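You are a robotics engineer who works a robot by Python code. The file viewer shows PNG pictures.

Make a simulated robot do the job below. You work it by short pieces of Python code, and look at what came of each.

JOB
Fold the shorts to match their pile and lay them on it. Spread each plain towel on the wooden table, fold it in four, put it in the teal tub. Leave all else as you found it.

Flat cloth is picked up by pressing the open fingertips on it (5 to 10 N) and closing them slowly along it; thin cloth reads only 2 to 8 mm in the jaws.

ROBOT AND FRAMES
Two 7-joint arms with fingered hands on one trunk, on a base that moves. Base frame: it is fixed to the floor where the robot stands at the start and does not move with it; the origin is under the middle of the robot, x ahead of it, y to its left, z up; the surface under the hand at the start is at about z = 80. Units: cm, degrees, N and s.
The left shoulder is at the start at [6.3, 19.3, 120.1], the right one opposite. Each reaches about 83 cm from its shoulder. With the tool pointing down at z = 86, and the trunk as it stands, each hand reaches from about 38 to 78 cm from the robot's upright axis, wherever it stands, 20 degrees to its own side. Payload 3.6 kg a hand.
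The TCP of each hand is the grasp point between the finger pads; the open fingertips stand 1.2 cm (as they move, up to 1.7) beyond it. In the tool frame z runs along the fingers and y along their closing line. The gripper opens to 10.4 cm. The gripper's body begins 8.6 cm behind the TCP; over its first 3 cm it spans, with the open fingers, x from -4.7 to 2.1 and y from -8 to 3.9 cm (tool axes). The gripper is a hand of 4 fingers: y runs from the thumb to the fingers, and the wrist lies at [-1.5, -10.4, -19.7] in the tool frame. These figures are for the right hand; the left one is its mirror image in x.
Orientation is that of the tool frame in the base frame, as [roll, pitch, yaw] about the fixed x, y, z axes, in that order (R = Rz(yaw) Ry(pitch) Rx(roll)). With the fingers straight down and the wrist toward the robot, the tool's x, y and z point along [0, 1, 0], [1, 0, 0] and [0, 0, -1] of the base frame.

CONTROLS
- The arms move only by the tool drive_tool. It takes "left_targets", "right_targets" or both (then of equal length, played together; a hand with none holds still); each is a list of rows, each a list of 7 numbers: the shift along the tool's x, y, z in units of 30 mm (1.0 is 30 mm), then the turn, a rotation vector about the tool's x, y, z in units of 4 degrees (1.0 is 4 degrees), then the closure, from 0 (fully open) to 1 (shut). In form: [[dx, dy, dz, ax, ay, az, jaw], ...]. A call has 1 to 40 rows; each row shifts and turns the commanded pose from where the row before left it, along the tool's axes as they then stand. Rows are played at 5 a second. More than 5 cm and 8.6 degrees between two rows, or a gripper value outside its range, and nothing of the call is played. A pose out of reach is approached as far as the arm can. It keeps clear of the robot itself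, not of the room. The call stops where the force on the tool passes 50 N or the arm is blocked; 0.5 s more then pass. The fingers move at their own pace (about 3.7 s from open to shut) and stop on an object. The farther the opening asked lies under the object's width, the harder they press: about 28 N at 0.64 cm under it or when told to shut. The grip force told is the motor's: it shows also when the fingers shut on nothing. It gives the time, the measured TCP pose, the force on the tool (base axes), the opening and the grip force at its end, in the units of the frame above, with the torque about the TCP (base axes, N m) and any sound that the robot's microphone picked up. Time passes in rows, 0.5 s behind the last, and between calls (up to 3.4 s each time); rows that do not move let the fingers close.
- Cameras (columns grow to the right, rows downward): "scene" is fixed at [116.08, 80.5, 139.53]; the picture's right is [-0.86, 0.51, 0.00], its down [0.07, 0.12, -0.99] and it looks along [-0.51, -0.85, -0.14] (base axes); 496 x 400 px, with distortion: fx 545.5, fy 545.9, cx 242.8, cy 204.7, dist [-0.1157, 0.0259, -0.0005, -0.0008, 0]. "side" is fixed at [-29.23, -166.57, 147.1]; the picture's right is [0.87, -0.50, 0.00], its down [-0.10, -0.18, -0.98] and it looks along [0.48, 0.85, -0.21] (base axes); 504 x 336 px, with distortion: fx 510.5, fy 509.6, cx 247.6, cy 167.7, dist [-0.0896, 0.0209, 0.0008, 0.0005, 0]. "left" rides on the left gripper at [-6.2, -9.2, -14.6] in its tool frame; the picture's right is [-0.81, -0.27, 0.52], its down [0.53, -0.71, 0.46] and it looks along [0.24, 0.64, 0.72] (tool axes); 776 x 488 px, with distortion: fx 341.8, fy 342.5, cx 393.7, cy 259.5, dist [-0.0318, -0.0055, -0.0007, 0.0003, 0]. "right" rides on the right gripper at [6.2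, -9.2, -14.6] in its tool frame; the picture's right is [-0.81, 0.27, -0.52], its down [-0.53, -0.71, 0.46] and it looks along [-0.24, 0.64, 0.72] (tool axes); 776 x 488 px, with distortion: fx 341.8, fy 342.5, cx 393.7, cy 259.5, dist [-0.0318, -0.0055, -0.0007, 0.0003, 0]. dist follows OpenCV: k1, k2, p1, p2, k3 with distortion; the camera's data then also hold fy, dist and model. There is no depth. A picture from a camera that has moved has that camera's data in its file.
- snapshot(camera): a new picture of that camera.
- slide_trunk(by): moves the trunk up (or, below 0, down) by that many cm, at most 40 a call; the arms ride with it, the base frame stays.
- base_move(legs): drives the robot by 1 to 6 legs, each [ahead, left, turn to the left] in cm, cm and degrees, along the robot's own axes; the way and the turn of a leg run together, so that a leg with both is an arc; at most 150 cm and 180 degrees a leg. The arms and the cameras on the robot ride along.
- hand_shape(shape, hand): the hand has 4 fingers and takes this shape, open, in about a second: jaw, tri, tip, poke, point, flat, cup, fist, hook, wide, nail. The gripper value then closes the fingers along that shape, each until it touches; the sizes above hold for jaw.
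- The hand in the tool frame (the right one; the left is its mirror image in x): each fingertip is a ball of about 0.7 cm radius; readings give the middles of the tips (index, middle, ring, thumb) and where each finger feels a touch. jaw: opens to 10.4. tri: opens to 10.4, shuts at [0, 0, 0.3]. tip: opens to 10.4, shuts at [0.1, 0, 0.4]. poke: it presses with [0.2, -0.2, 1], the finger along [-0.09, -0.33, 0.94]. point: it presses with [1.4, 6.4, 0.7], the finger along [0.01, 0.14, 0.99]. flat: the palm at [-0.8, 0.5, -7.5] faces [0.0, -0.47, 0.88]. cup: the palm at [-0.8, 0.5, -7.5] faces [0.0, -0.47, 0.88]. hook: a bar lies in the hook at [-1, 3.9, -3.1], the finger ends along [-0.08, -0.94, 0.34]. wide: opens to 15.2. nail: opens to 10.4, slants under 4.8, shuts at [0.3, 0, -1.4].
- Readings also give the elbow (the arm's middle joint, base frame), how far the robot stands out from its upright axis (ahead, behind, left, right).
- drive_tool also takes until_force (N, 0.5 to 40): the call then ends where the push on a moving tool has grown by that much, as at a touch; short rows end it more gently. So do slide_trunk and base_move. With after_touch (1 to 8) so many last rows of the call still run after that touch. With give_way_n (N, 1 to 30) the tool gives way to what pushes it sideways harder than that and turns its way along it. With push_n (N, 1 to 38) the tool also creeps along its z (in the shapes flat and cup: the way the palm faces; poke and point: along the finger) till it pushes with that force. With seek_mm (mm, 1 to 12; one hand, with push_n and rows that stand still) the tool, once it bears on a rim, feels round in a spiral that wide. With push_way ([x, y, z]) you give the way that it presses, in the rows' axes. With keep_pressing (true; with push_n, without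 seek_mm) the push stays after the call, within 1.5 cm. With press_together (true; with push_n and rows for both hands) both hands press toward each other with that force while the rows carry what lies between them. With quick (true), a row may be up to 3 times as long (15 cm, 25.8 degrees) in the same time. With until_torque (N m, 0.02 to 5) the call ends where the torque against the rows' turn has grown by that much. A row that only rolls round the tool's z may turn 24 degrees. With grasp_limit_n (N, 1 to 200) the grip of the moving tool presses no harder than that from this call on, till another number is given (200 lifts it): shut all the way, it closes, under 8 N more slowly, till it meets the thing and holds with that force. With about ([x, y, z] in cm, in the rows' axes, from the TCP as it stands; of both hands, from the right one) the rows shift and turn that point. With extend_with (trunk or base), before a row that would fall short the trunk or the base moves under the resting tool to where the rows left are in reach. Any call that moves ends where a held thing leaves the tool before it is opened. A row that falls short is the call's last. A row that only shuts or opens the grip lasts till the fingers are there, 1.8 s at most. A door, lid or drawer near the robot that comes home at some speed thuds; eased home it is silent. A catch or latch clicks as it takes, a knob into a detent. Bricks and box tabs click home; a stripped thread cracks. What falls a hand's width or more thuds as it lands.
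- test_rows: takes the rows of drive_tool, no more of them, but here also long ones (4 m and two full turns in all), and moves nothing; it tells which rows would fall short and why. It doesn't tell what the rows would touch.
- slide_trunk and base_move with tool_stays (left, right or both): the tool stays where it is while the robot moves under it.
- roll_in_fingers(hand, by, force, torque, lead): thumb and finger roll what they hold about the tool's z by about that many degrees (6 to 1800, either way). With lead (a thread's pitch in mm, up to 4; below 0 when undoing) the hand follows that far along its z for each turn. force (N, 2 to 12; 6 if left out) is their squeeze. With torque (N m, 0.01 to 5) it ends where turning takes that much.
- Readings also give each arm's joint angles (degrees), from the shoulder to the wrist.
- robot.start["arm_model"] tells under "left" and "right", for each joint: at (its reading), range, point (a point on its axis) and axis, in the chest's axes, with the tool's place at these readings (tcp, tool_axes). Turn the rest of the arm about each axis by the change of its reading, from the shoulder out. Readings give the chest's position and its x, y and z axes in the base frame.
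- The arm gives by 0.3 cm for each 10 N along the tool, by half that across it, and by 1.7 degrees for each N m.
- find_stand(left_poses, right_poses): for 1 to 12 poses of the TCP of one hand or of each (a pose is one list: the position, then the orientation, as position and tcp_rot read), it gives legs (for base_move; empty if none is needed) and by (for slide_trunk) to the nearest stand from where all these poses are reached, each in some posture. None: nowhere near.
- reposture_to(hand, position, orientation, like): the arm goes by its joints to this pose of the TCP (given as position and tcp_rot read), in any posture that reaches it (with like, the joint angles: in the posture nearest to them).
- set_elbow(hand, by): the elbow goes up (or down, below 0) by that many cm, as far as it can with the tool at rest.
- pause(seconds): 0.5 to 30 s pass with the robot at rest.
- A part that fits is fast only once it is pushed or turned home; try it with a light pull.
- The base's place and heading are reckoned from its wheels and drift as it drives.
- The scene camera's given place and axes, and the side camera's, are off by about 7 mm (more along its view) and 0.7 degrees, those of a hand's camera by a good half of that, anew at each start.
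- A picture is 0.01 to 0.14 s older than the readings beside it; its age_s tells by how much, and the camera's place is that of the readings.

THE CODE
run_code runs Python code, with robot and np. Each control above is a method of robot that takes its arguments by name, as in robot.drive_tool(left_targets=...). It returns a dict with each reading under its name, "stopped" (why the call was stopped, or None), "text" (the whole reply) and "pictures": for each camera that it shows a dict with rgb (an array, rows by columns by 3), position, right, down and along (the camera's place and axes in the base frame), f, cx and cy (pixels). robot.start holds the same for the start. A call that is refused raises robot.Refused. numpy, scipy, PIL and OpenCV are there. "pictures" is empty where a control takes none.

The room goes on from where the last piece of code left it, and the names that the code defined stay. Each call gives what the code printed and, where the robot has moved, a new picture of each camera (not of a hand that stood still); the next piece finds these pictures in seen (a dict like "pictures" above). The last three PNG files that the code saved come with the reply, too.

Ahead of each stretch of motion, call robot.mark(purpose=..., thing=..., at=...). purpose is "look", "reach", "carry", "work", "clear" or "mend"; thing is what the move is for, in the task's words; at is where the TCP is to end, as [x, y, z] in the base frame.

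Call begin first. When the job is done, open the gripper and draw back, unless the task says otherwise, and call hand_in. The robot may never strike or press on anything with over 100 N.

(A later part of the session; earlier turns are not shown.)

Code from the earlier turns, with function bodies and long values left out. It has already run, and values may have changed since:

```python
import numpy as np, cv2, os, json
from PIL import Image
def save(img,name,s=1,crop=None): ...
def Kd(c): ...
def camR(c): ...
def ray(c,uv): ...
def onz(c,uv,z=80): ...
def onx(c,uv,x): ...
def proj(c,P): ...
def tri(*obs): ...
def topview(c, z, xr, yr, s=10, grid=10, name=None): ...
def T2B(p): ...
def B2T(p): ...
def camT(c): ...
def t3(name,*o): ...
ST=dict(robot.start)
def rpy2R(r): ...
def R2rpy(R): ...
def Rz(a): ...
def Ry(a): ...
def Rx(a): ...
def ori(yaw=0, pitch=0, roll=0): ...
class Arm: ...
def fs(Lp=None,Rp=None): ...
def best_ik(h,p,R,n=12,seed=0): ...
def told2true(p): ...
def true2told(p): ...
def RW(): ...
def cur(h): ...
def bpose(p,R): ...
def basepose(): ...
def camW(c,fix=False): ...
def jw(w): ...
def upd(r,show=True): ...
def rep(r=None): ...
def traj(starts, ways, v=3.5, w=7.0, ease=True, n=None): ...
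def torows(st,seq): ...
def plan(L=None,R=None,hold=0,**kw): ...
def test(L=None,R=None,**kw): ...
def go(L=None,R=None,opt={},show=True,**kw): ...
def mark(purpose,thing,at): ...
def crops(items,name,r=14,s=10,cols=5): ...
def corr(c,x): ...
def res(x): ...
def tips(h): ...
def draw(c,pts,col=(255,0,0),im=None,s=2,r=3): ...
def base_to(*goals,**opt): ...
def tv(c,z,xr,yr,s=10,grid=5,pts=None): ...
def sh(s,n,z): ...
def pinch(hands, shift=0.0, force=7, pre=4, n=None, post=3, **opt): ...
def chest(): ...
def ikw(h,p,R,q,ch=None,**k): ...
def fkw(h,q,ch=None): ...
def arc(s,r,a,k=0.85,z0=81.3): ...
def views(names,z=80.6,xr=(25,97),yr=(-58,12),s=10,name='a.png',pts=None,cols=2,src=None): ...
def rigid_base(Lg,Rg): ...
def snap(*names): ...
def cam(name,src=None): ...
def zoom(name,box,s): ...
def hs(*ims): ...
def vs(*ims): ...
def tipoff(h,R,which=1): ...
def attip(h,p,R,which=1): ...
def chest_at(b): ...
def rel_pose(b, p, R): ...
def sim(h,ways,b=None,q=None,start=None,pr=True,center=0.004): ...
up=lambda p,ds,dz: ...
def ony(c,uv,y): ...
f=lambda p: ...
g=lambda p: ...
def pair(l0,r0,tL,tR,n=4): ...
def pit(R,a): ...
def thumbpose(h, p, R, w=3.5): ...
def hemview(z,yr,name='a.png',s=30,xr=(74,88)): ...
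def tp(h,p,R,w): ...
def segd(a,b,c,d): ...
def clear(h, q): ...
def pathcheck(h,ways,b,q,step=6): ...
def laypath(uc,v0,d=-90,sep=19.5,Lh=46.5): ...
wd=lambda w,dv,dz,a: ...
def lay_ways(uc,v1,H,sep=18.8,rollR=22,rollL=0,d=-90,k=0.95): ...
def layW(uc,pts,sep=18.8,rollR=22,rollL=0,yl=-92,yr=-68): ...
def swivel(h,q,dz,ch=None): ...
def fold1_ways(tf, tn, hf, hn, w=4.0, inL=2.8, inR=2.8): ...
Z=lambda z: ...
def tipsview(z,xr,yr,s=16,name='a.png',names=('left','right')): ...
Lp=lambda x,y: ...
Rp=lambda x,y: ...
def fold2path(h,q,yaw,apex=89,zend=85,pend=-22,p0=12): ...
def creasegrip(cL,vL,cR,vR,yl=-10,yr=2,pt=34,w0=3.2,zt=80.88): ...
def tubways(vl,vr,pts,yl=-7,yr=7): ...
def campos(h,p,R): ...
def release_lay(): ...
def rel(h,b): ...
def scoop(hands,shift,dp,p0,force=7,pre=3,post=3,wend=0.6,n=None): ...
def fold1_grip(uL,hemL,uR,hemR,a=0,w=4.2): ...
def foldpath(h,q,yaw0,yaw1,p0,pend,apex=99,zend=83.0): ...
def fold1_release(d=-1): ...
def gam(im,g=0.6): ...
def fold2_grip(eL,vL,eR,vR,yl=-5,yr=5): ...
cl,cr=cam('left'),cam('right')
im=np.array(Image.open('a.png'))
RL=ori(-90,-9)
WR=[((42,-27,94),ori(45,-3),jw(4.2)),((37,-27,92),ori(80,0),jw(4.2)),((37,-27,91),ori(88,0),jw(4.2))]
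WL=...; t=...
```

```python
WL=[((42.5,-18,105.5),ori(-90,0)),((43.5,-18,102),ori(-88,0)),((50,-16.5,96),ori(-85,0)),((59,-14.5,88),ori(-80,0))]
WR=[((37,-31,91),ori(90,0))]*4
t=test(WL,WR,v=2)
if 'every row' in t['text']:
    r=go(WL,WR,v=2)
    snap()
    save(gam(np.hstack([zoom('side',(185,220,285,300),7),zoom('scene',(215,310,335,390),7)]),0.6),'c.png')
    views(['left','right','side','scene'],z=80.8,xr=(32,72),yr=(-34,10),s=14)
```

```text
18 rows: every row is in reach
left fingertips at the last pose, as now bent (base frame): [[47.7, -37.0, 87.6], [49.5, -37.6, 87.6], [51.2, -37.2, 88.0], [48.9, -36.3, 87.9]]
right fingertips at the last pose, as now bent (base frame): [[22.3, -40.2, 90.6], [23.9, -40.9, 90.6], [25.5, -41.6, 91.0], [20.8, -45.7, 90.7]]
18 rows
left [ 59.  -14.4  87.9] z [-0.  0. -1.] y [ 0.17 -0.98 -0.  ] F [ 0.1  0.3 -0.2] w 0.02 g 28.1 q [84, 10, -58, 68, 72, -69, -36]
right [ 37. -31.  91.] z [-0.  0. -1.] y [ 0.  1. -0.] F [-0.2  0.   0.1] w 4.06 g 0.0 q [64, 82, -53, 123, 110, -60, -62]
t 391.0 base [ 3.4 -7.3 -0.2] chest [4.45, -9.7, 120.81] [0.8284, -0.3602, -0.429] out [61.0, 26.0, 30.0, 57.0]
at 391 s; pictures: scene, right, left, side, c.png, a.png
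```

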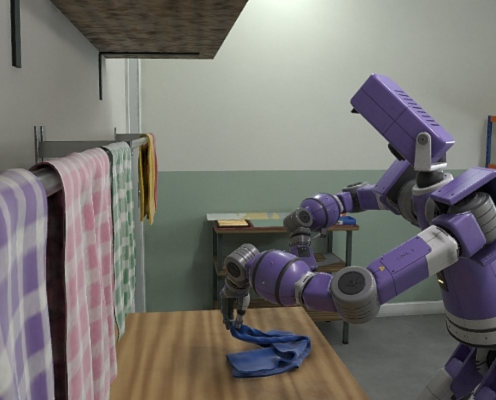

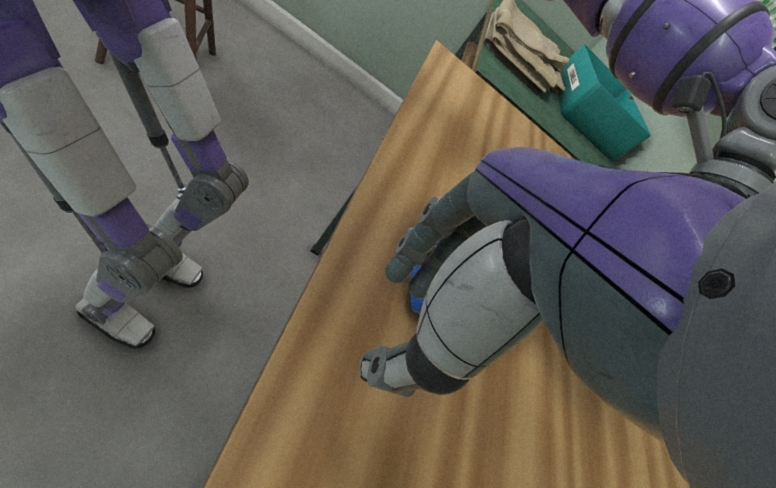

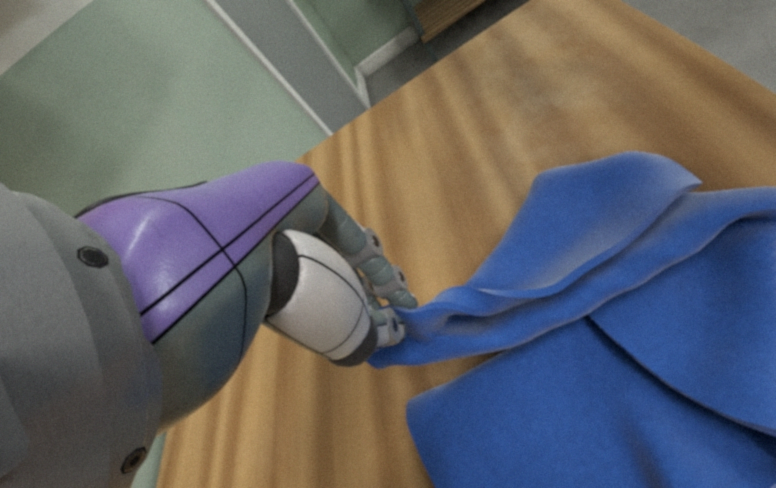

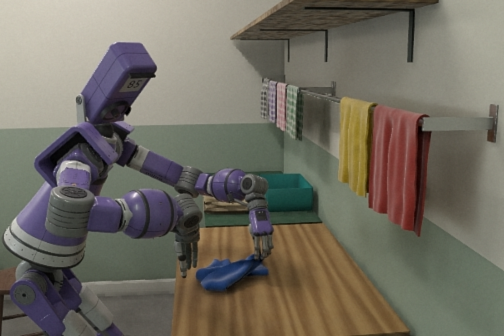

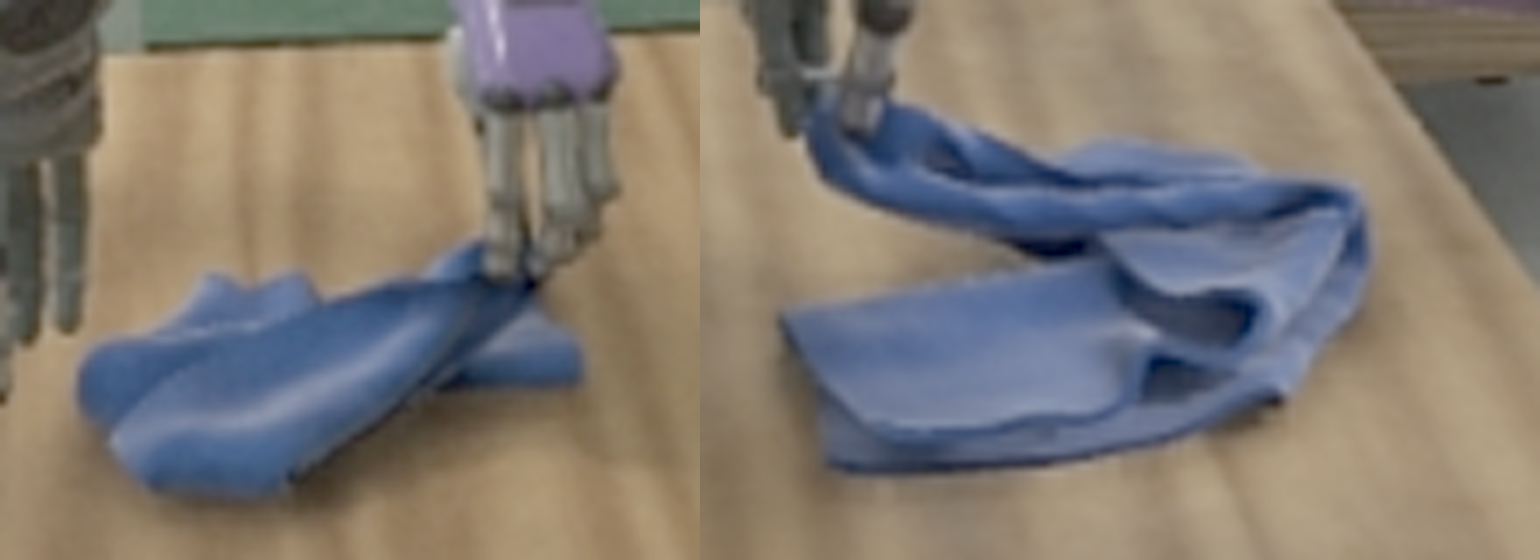

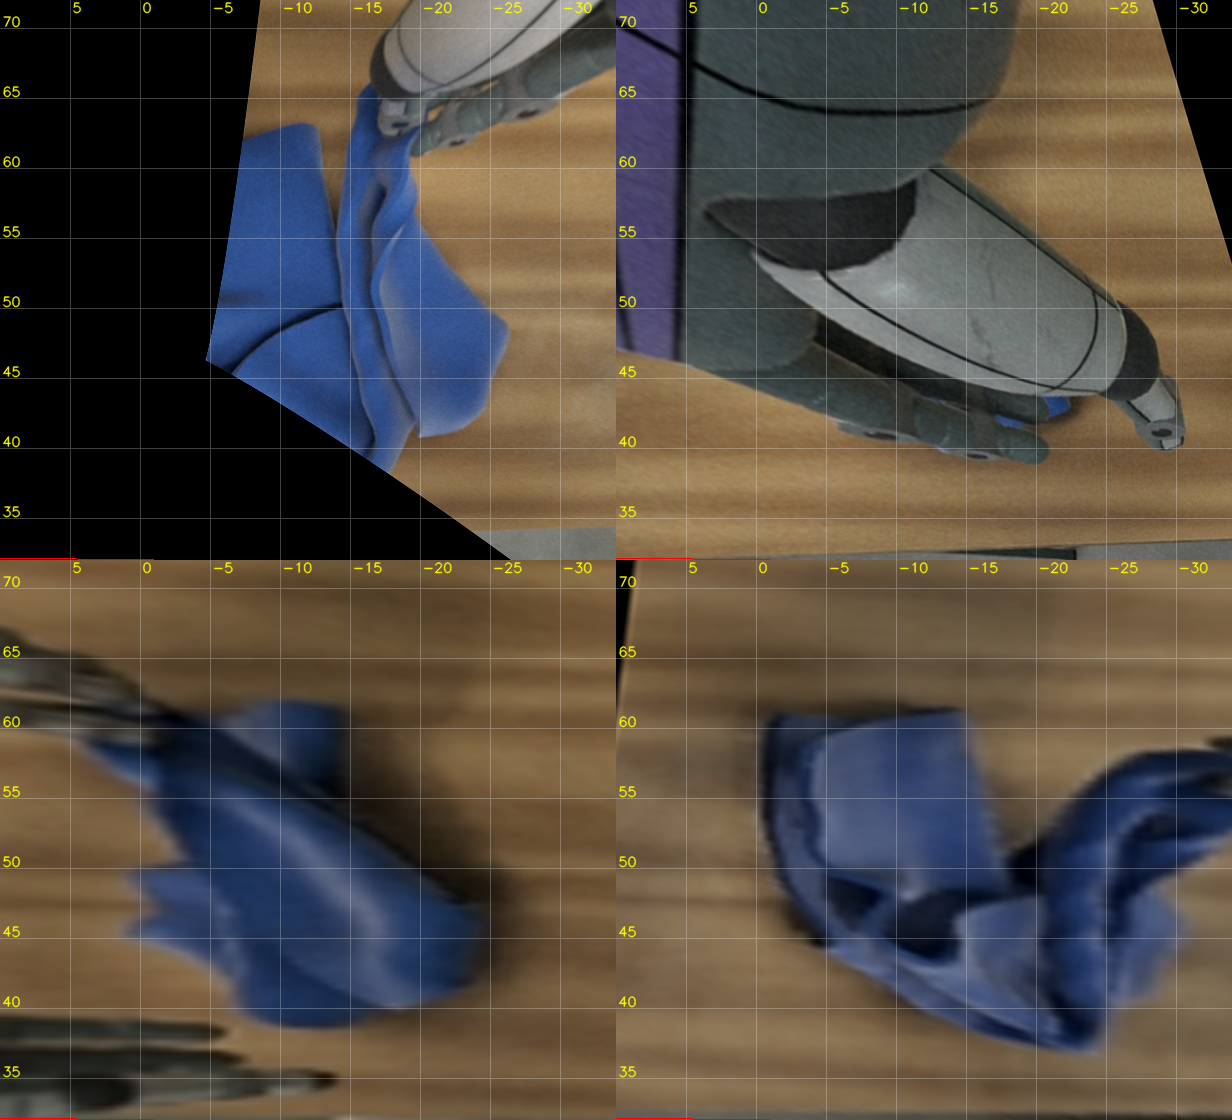

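```python
WL=[((53,-16.5,96),ori(-85,0)),((46,-20,104.5),ori(-90,0))]
t=test(WL,v=2.2)
if 'every row' in t['text']:
    r=go(WL,v=2.2)
    snap()
    save(gam(np.hstack([zoom('side',(185,190,285,300),6),zoom('scene',(215,270,335,380),6)]),0.6),'c.png')
    save(gam(zoom('left',(350,220,776,488),2),0.6),'b.png')
```

```text
12 rows: every row is in reach
left fingertips at the last pose, as now bent (base frame): [[33.4, -36.9, 104.1], [35.1, -37.8, 104.1], [36.9, -37.7, 104.4], [34.9, -36.4, 104.4]]
12 rows
left [ 46.  -20.  104.5] z [-0.  0. -1.] y [ 0.01 -1.   -0.  ] F [ 0.4  0.4 -0.4] w 0.02 g 28.1 q [94, 9, -56, 99, 77, -85, -10]
right [ 37. -31.  91.] z [-0.  0. -1.] y [ 0.  1. -0.] F [-0.2 -0.1  0.1] w 4.06 g 0.1 q [64, 83, -53, 123, 110, -60, -62]
t 393.9 base [ 3.4 -7.3 -0.2] chest [4.47, -9.72, 120.71] [0.8278, -0.3599, -0.4305] out [49.0, 26.0, 28.0, 57.0]
at 394 s; pictures: scene, left, side, c.png, b.png
```

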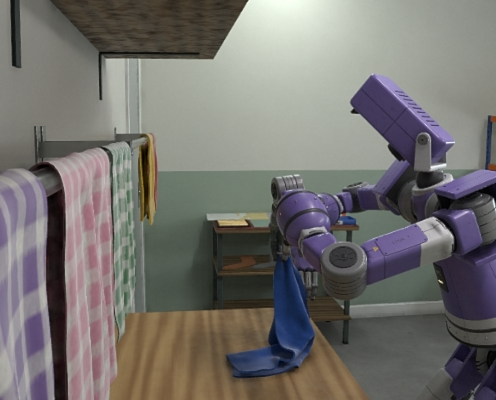

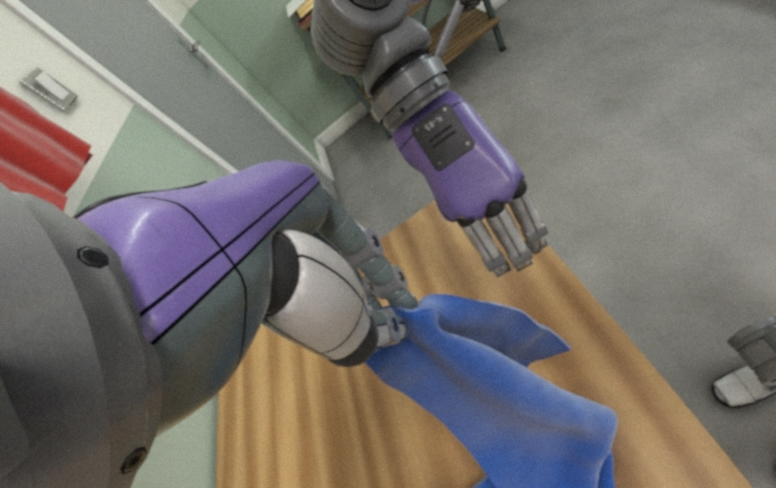

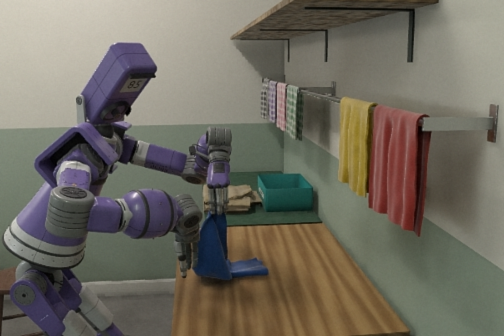

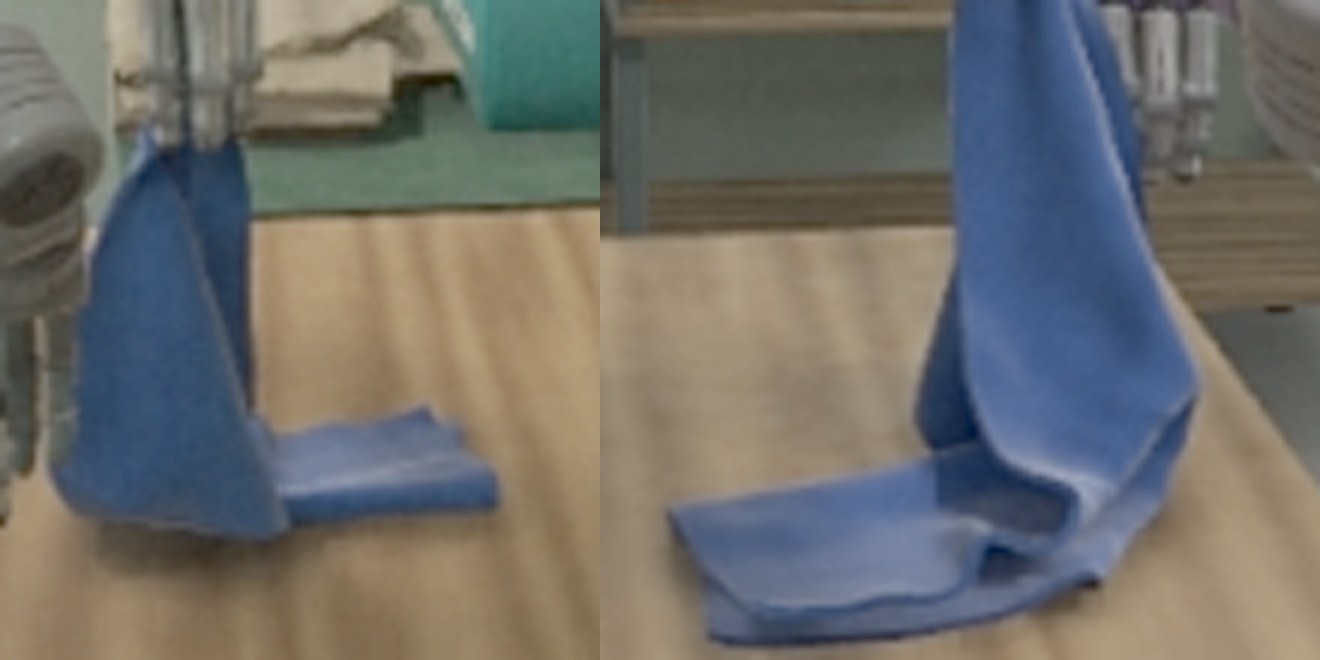

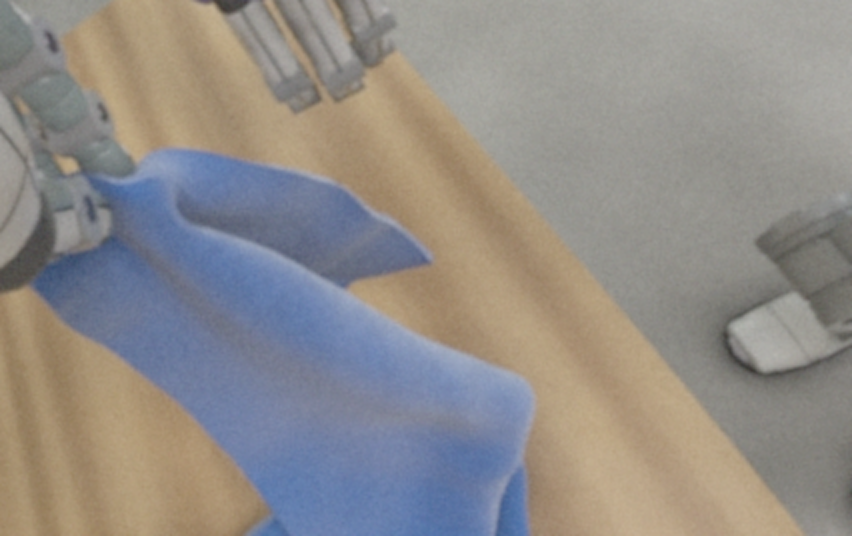

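```python
cl,cs,cc=cam('left'),cam('side'),cam('scene')
for s in [(193.5,269),(232,279),(199,276),(198,250),(230,262)]:
    print(s,tri((cl,(570,350)),(cs,s)),tri((cl,(617,412)),(cs,s)),tri((cl,(528,366)),(cs,s)))
print(tri((cl,(617,412)),(cc,(314.5,335))))
save(gam(zoom('side',(185,205,245,290),12),0.55),'c.png')
save(gam(zoom('left',(390,270,630,450),5),0.6),'b.png')
```

```text
(193.5, 269) (array([ 38.4, -20.2,  86.2]), [0.4, 0.4]) (array([ 38.2, -14.8,  83.9]), [0.16, 0.16]) (array([ 40.4, -20.6,  86.6]), [2.33, 2.33])
(232, 279) (array([ 44.1, -21.5,  83.2]), [5.38, 5.38]) (array([ 44.1, -15.6,  80.8]), [5.88, 5.88]) (array([ 46.3, -21.8,  82.9]), [3.23, 3.23])
(199, 276) (array([ 39.2, -20.8,  84.2]), [0.42, 0.42]) (array([ 39. , -15. ,  81.6]), [0.71, 0.71]) (array([ 41.3, -21.2,  84.4]), [1.63, 1.63])
(198, 250) (array([ 39.3, -18.7,  91.7]), [0.27, 0.27]) (array([ 39.1, -14.1,  89.9]), [0.49, 0.49]) (array([ 40.9, -19. ,  91.9]), [1.35, 1.35])
(230, 262) (array([ 44. , -20.1,  88.1]), [5.08, 5.08]) (array([ 43.9, -15. ,  86.2]), [5.5, 5.5]) (array([ 45.8, -20.4,  87.8]), [3.23, 3.23])
(array([ 38. , -14.5,  84.8]), [0.41, 0.41])
at 394 s; pictures: c.png, b.png
```

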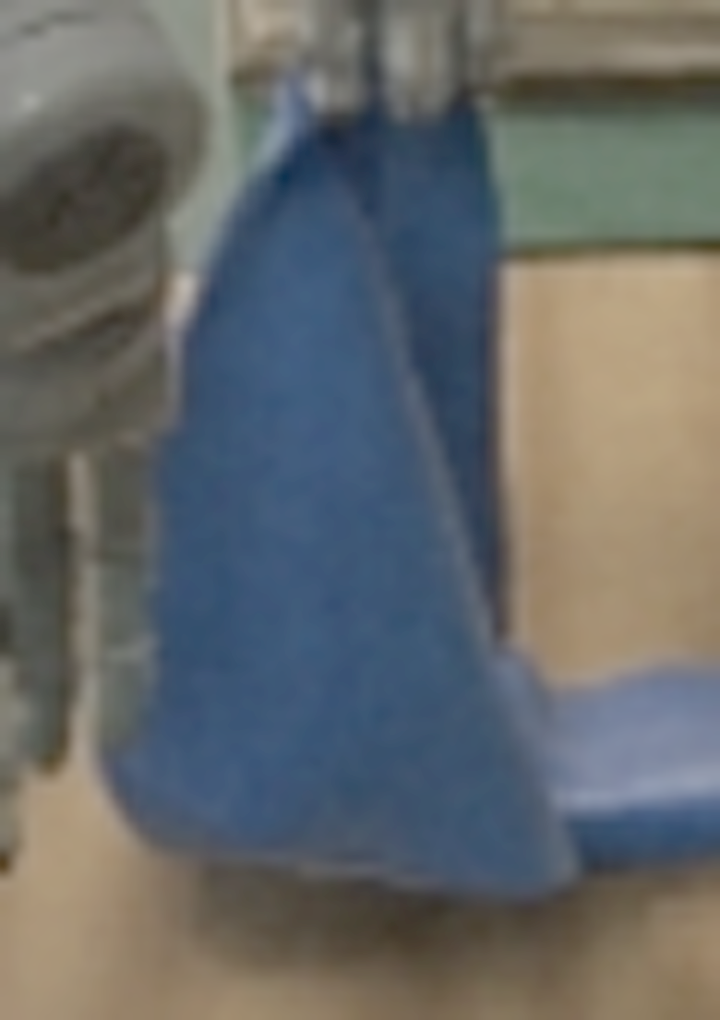

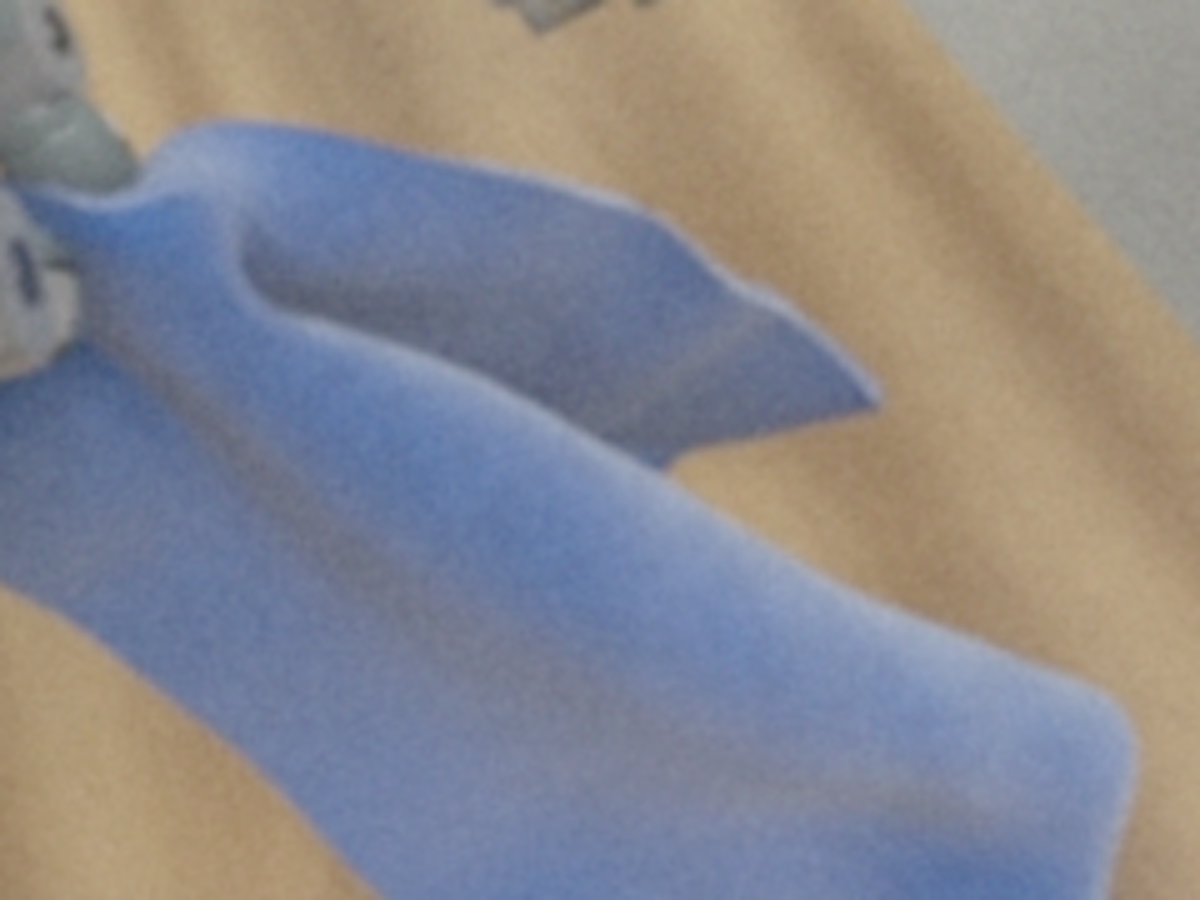

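```python
for ro in (-60,-45,-35):
    RR=ori(90,0,ro); zt=RR[:,2]; g=np.array([41.3,-20.8,87.3])
    WR=[((33,-27,91),ori(90,0,ro/2),jw(3.6)),(g-zt*7,RR,jw(3.6)),(g,RR)]
    print(ro); t=test(None,WR); sim('right',WR)
```

```text
-60
13 rows: right hand would fall short: row 5, 6, 7, 8, 9, 10 (row 5: joint 4 at its end (1 is at the shoulder); short by 1.1 cm and 6.0 degrees; another posture of the arm reaches the last pose; with extend_with the robot looks for a place from which the rows are in reach)
right fingertips at the last pose, as now bent (base frame): [[30.8, -32.8, 86.6], [31.6, -33.1, 88.1], [32.1, -33.3, 89.7], [28.9, -38.0, 87.2]]
  right [ 33. -27.  91.] q [54, 99, -66, 143, 91, -16, -73] err 3.1 elbow [  9. -58. 123.]
  right [ 35. -21.  91.] q [103, 77, -146, 143, -72, -41, 47] err 4.9 elbow [ 17. -57. 116.]
  right [ 41. -21.  87.] q [105, 68, -139, 139, -51, -42, 40] err 1.1 elbow [ 22. -55. 115.]
-45
10 rows: right hand would fall short: row 4, 5, 6, 7 (row 4: joint 4 at its end (1 is at the shoulder); short by 0.8 cm and 4.0 degrees; another posture of the arm reaches the last pose; with extend_with the robot looks for a place from which the rows are in reach)
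right fingertips at the last pose, as now bent (base frame): [[30.7, -32.7, 86.6], [31.8, -33.2, 87.8], [32.6, -33.5, 89.3], [28.9, -38.0, 87.2]]
  right [ 33. -27.  91.] q [55, 96, -61, 143, 90, -26, -62] err 1.8 elbow [ 10. -58. 121.]
  right [ 36. -21.  92.] q [52, 86, -67, 143, 25, -13, -21] err 5.7 elbow [ 13. -57. 116.]
  right [ 41. -21.  87.] q [51, 74, -66, 140, 14, -28, -16] err 2.2 elbow [ 15. -56. 110.]
-35
9 rows: right hand would fall short: row 4, 5, 6 (row 4: joint 4 at its end (1 is at the shoulder); short by 1.4 cm and 4.0 degrees; another posture of the arm reaches the last pose; with extend_with the robot looks for a place from which the rows are in reach)
right fingertips at the last pose, as now bent (base frame): [[30.6, -32.7, 86.7], [31.8, -33.2, 87.6], [32.9, -33.7, 88.9], [28.9, -38.0, 87.1]]
  right [ 33. -27.  91.] q [57, 94, -59, 143, 90, -33, -56] err 0.8 elbow [ 11. -58. 120.]
  right [ 37. -21.  93.] q [61, 81, -61, 143, 64, -31, -41] err 4.1 elbow [ 15. -57. 115.]
  right [ 41. -21.  87.] q [55, 73, -63, 138, 41, -34, -30] err 0.9 elbow [ 17. -55. 110.]
at 396 s; pictures: scene, side
```

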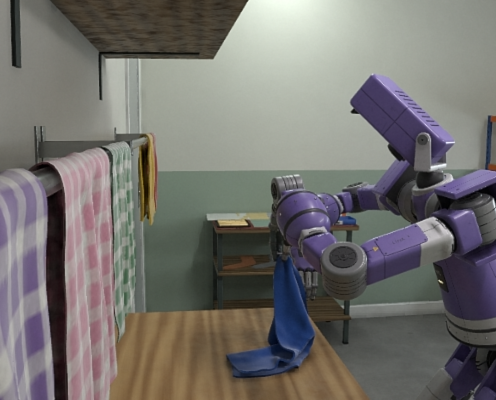

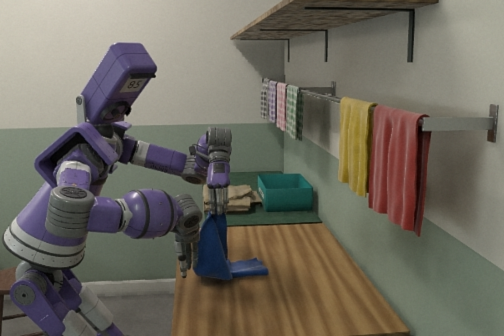

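```python
RR=ori(90,0,-55); zt=RR[:,2]; g=np.array([51.0,-20.8,87.5])
WL=[((52,-20,104.7),ori(-90,0)),((56,-20,104.7),ori(-90,0))]
WR=[((40,-27,91),ori(90,0,-25),jw(3.6)),(g-zt*7.5,RR,jw(3.6))]
t=test(WL+[WL[-1]],WR+[(g,RR)],v=2,w=6); sim('right',WR+[(g,RR)])
if 'every row' in t['text']:
    r=go(WL,WR,v=2,w=6)
    snap()
    save(gam(zoom('side',(200,195,280,290),9),0.55),'c.png')
```

```text
15 rows: every row is in reach
left fingertips at the last pose, as now bent (base frame): [[42.7, -40.8, 104.3], [44.3, -41.8, 104.3], [46.1, -41.7, 104.7], [44.0, -40.3, 104.6]]
right fingertips at the last pose, as now bent (base frame): [[39.7, -36.5, 86.8], [40.6, -36.9, 88.2], [41.2, -37.1, 89.9], [37.8, -41.8, 87.5]]
  right [ 40. -27.  91.] q [59, 86, -56, 136, 83, -34, -54] err 0.0 elbow [ 13. -57. 117.]
  right [ 45. -21.  92.] q [43, 73, -53, 141, 12, -28, -20] err 0.0 elbow [ 15. -56. 109.]
  right [ 51. -21.  88.] q [52, 64, -60, 125, 20, -22, -30] err 0.0 elbow [ 18. -53. 106.]
11 rows
left [ 56.  -20.1 104.7] z [ 0.01 -0.   -1.  ] y [-0.01 -1.   -0.  ] F [ 0.1  0.3 -0.4] w 0.02 g 28.2 q [100, 2, -54, 70, 80, -84, -31]
right [ 44.8 -20.8  91.9] z [ 0.82  0.01 -0.58] y [-0.01  1.   -0.  ] F [0.4 0.1 0.7] w 3.55 g 0.1 q [42, 73, -51, 141, 14, -28, -22]
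t 398.2 base [ 3.4 -7.3 -0.2] chest [4.48, -9.71, 120.71] [0.8278, -0.3599, -0.4305] out [59.0, 26.0, 26.0, 55.0]
at 399 s; pictures: scene, right, left, side, c.png
```

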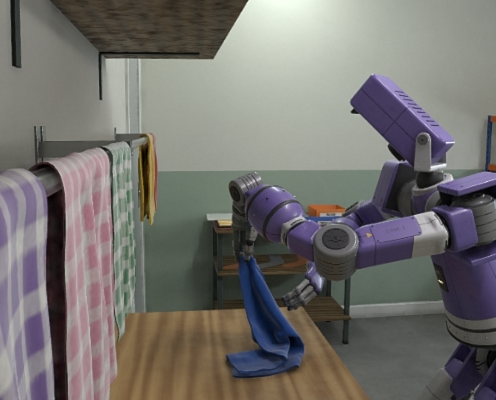

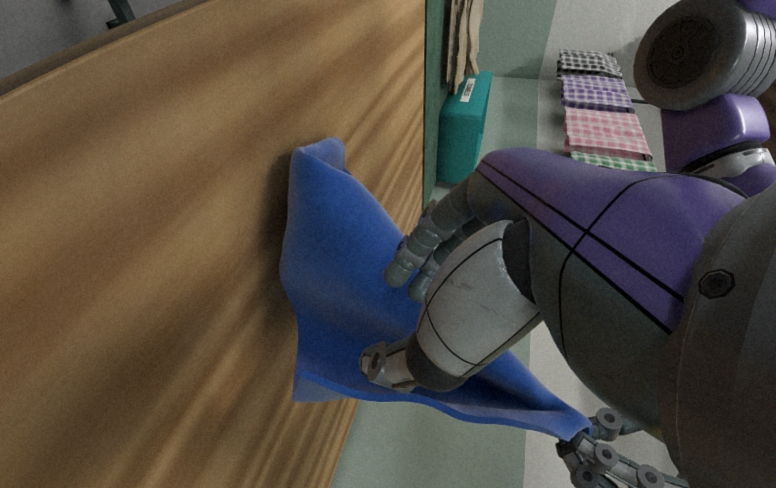

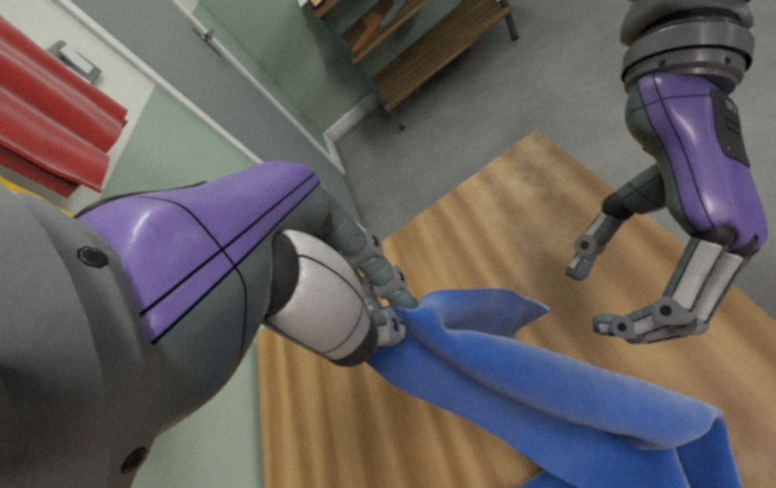

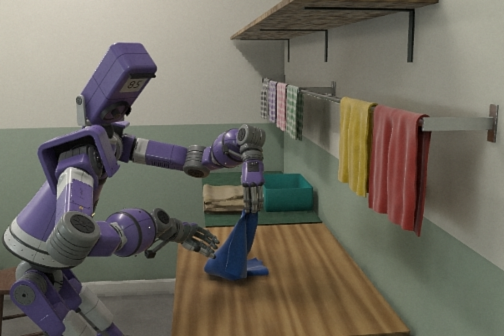

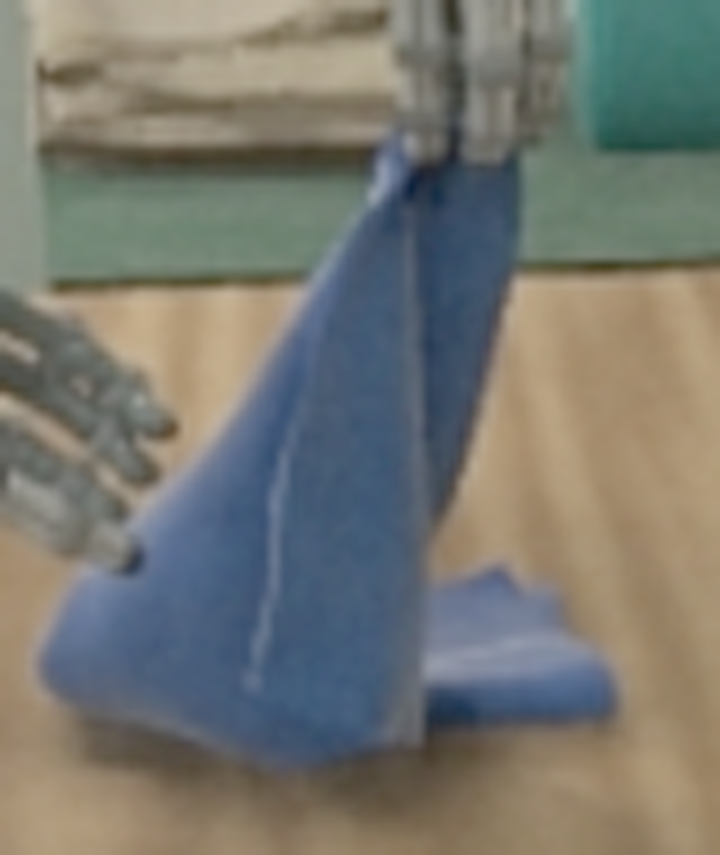

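```python
cl,cs,cr=cam('left'),cam('side'),cam('right')
print('B',tri((cl,(550,310)),(cs,(228.2,271.5)),(cr,(302,376))))
print('hem',tri((cl,(515,293)),(cs,(231,250))))
for p in [(360,396),(420,402)]:
    print(p,[onz(cr,p,z).round(1) for z in (88,89,90,92)])
print('fold bottom',tri((cs,(246.5,277.5)),(cr,(293,400))))
save(gam(zoom('right',(260,280,500,440),5),0.6),'b.png')
```

```text
B (array([ 48.3, -23.9,  86.9]), [0.23, 0.32, 0.36])
hem (array([ 49.7, -24.1,  93.3]), [0.56, 0.56])
(360, 396) [array([ 59.6, -20. ,  88. ]), array([ 55.4, -21.4,  89. ]), array([ 51.2, -22.8,  90. ]), array([ 42.9, -25.6,  92. ])]
(420, 402) [array([138.4,   9.9,  88. ]), array([123.3,   4.4,  89. ]), array([108.1,  -1.2,  90. ]), array([ 77.8, -12.4,  92. ])]
fold bottom (array([ 53.8, -23.6,  84.6]), [0.32, 0.32])
at 399 s; pictures: b.png
```

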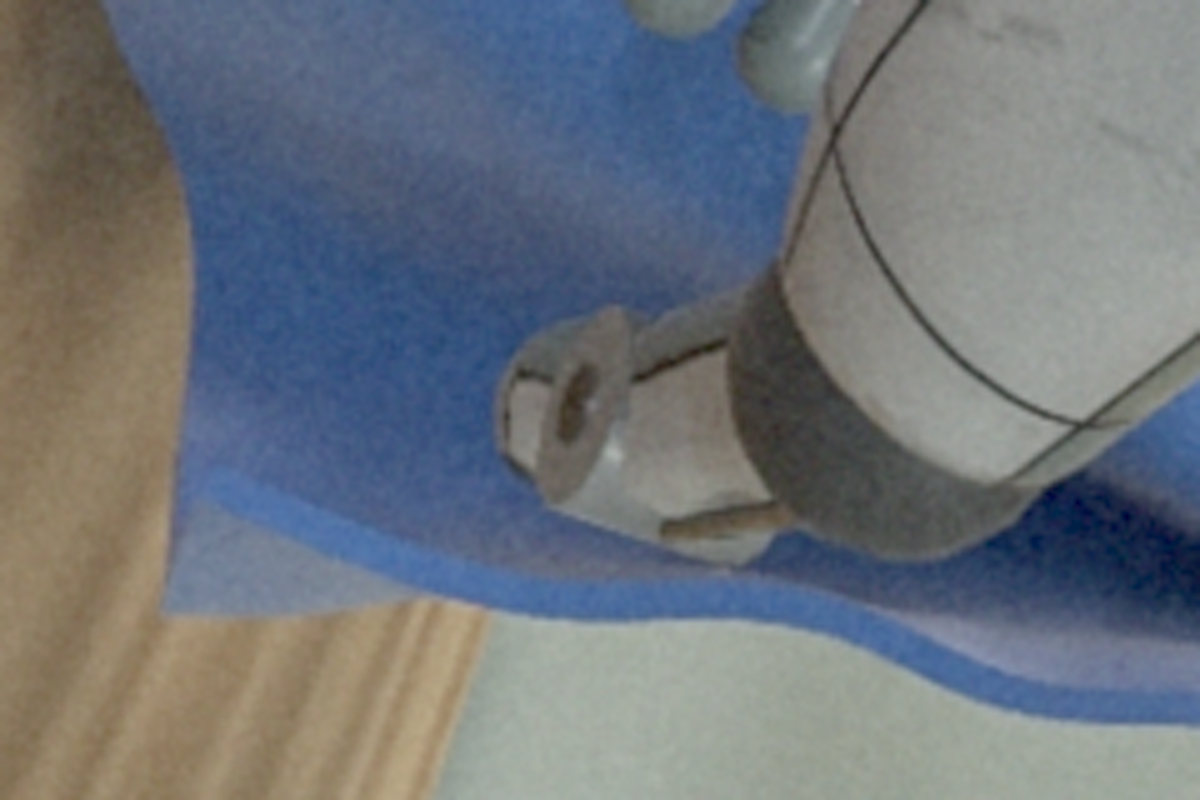

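```python
WR=[((45.8,-24.3,92.2),RR,jw(3.5)),((51.3,-24.5,88.6),RR,jw(3.5))]
t=test(None,WR,v=1.5)
if 'every row' in t['text']:
    r=go(None,WR,v=1.5)
    snap()
    save(gam(np.hstack([zoom('right',(260,200,540,440),3),zoom('left',(400,200,680,440),3)]),0.6),'b.png')
```

```text
9 rows: every row is in reach
right fingertips at the last pose, as now bent (base frame): [[38.5, -40.4, 87.9], [39.4, -40.8, 89.3], [40.0, -40.9, 90.9], [36.7, -45.2, 88.4]]
9 rows
left [ 55.9 -20.1 104.7] z [ 0.01  0.   -1.  ] y [-0.01 -1.   -0.  ] F [ 0.2  0.3 -0.5] w 0.02 g 28.2 q [100, 2, -54, 70, 80, -84, -31]
right [ 51.3 -24.4  88.6] z [ 0.82  0.   -0.57] y [-0.  1.  0.] F [0.4 0.1 0.6] w 3.55 g 0.0 q [53, 70, -59, 124, 27, -16, -33]
t 400.9 base [ 3.4 -7.3 -0.2] chest [4.48, -9.71, 120.71] [0.8277, -0.3599, -0.4305] out [59.0, 26.0, 26.0, 55.0]
at 401 s; pictures: scene, right, side, b.png
```

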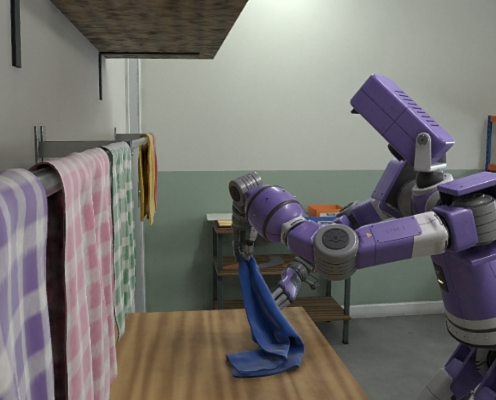

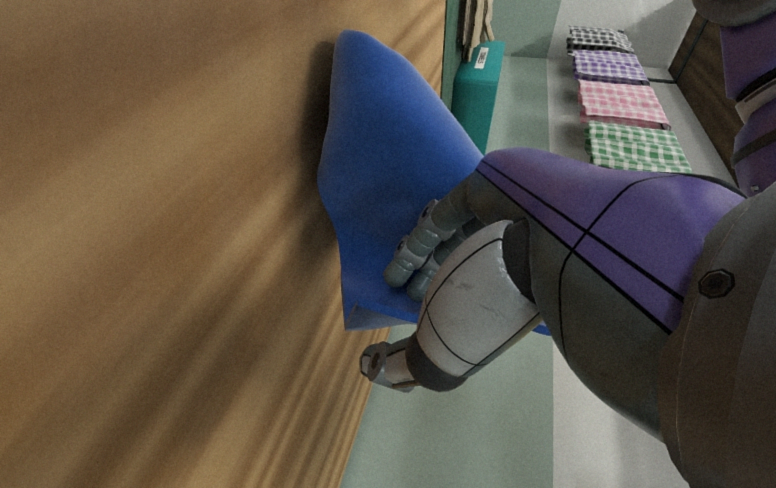

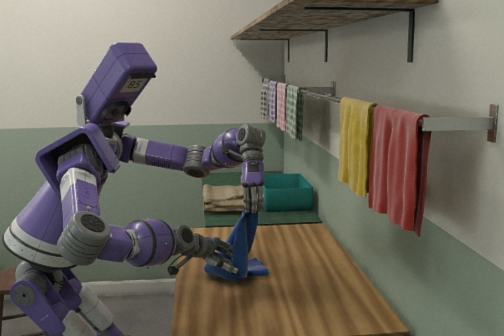

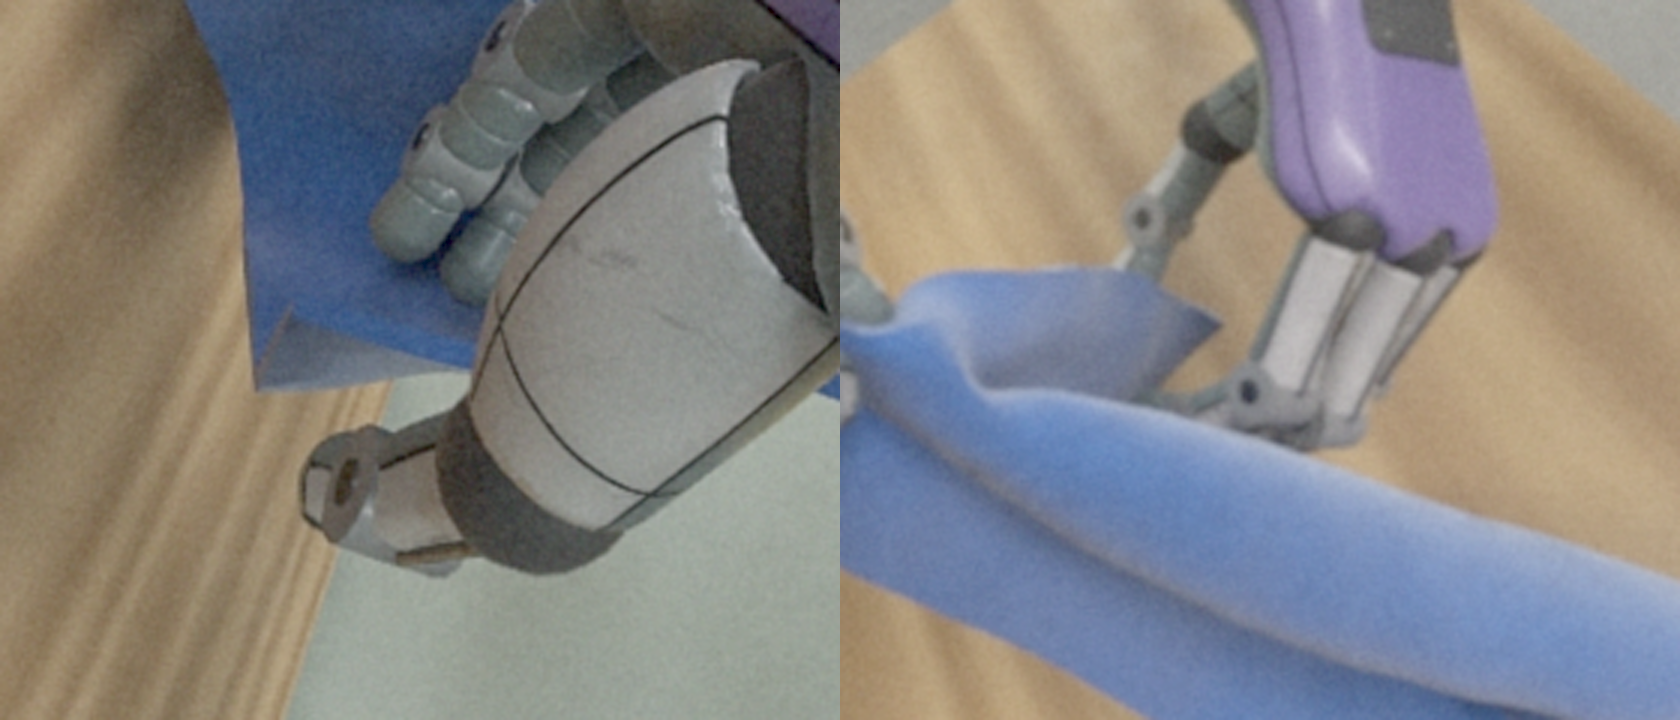

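```python
r=go(None,[((51.3,-24.2,88.6),RR,1.0)],n=7,ease=False,hold=2)
pl,pr=cur('left')[0],cur('right')[0]; print(np.linalg.norm(pl-pr))
WL=[((59,-19,108),ori(-90,3)),((59.5,-17,114),ori(-90,8)),((59.5,-17,127),ori(-90,15))]
WR=[((45.5,-21.5,97),ori(90,-3,-40)),((42.0,-17.5,112),ori(90,-8,-22)),((41.8,-17,127),ori(90,-12,-20))]
L3=[((59.5,-20,124),ori(-90,15)),((59.5,3,102),ori(-90,5)),((59.5,-16,84),ori(-90,-20))]
R3=[((41.8,-20,124),ori(90,-12,-20)),((41.8,3,102),ori(90,-5,-15)),((41.8,-16,84),ori(90,20,-10))]
t=test(WL+L3,WR+R3,v=3.5,w=7); sim('left',WL+L3); sim('right',WR+R3)
for a,b in zip(WL,WR): print(np.linalg.norm(np.array(a[0])-b[0]).round(1))
```

```text
9 rows
left [ 55.9 -20.1 104.7] z [ 0.01  0.   -1.  ] y [-0.01 -1.   -0.  ] F [ 0.2  0.2 -0.6] w 0.02 g 27.9 q [100, 2, -54, 70, 80, -84, -31]
right [ 51.3 -24.2  88.6] z [ 0.82 -0.   -0.57] y [ 0.  1. -0.] F [0.3 0.3 0.7] w 0.0 g 27.9 q [54, 70, -60, 124, 28, -17, -34]
t 403.4 base [ 3.4 -7.3 -0.2] chest [4.47, -9.71, 120.71] [0.8278, -0.3599, -0.4304] out [59.0, 26.0, 26.0, 55.0]
17.234123128259245
32 rows: every row is in reach
left fingertips at the last pose, as now bent (base frame): [[47.5, -38.4, 83.4], [49.2, -39.3, 83.3], [50.9, -39.3, 83.9], [48.7, -38.0, 84.0]]
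right fingertips at the last pose, as now bent (base frame): [[31.9, -30.3, 83.6], [33.4, -31.2, 84.0], [34.6, -32.3, 84.4], [32.0, -31.9, 83.3]]
  left [ 59. -19. 108.] q [105, 1, -51, 60, 84, -85, -37] err 0.0 elbow [ 41.  10. 116.]
  left [ 60. -17. 114.] q [109, 4, -46, 60, 89, -88, -38] err 0.0 elbow [ 41.  12. 118.]
  left [ 60. -17. 127.] q [124, -1, -40, 43, 95, -92, -40] err 0.0 elbow [ 40.  10. 127.]
  left [ 60. -20. 124.] q [121, -3, -42, 45, 94, -88, -39] err 0.0 elbow [ 41.   9. 125.]
  left [ 60.   3. 102.] q [92, 31, -44, 75, 95, -90, -53] err 0.0 elbow [ 36.  26. 110.]
  left [ 60. -16.  84.] q [93, -8, -68, 38, 70, -75, -49] err 0.0 elbow [ 38.   5. 109.]
  right [ 46. -22.  97.] q [74, 74, -61, 141, 57, -44, -33] err 0.0 elbow [ 19. -56. 114.]
  right [ 42. -18. 112.] q [107, 53, -51, 134, 95, -84, -18] err 0.0 elbow [ 30. -50. 119.]
  right [ 42. -17. 127.] q [131, 39, -50, 111, 110, -102, -16] err 0.0 elbow [ 34. -45. 128.]
  right [ 42. -20. 124.] q [126, 46, -49, 116, 111, -100, -20] err 0.0 elbow [ 32. -48. 126.]
  right [ 42.   3. 102.] q [106, 19, -76, 119, 70, -74, 4] err 0.0 elbow [ 40. -34. 116.]
  right [ 42. -16.  84.] q [69, 63, -76, 115, 111, -29, -74] err 0.0 elbow [ 22. -53. 108.]
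17.6
17.6
17.7
at 404 s; pictures: scene, right, side
```

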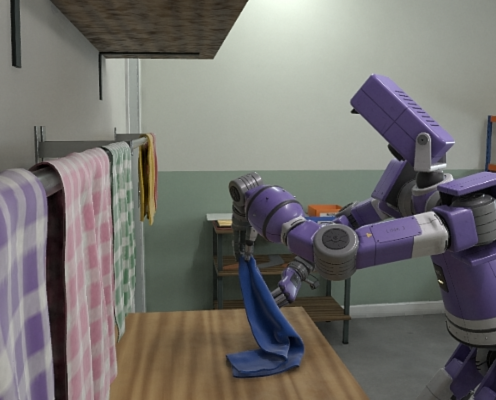

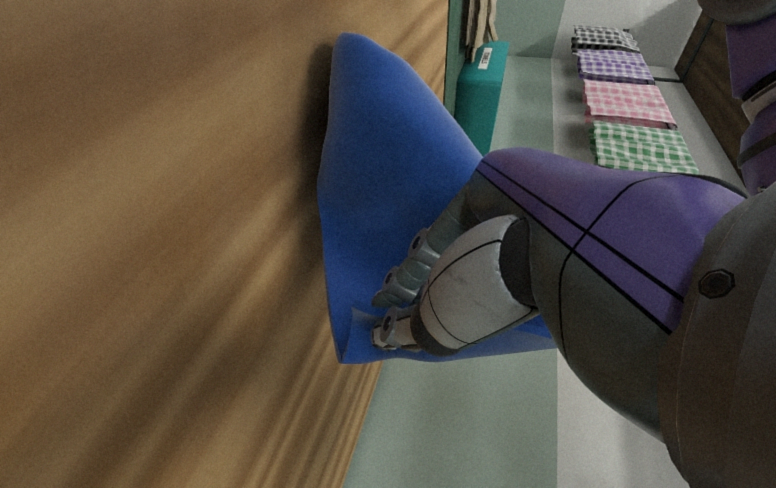

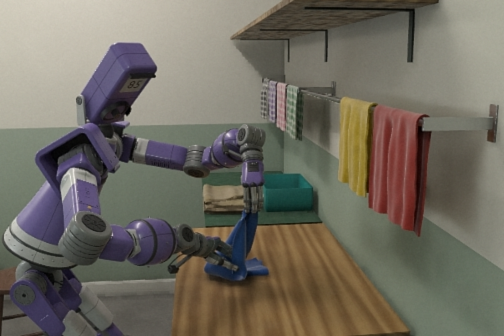

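```python
r=go(WL[:2],WR[:2],v=2.2,w=5)
snap()
save(gam(np.hstack([zoom('side',(180,150,300,300),5),zoom('scene',(210,220,350,370),5)]),0.6),'c.png')
```

```text
14 rows
left [ 59.6 -17.  114. ] z [-0.   -0.14 -0.99] y [ 0.   -0.99  0.14] F [-0.3  0.1 -0.3] w 0.0 g 27.9 q [108, 3, -44, 59, 87, -88, -38]
right [ 42.  -17.5 112.1] z [ 0.37 -0.13 -0.92] y [ 0.    0.99 -0.14] F [0.5 0.  0.1] w 0.0 g 28.2 q [106, 53, -51, 134, 95, -84, -18]
t 407.1 base [ 3.4 -7.3 -0.2] chest [4.46, -9.7, 120.78] [0.8282, -0.3601, -0.4295] out [63.0, 26.0, 26.0, 50.0]
at 408 s; pictures: scene, right, left, side, c.png
```

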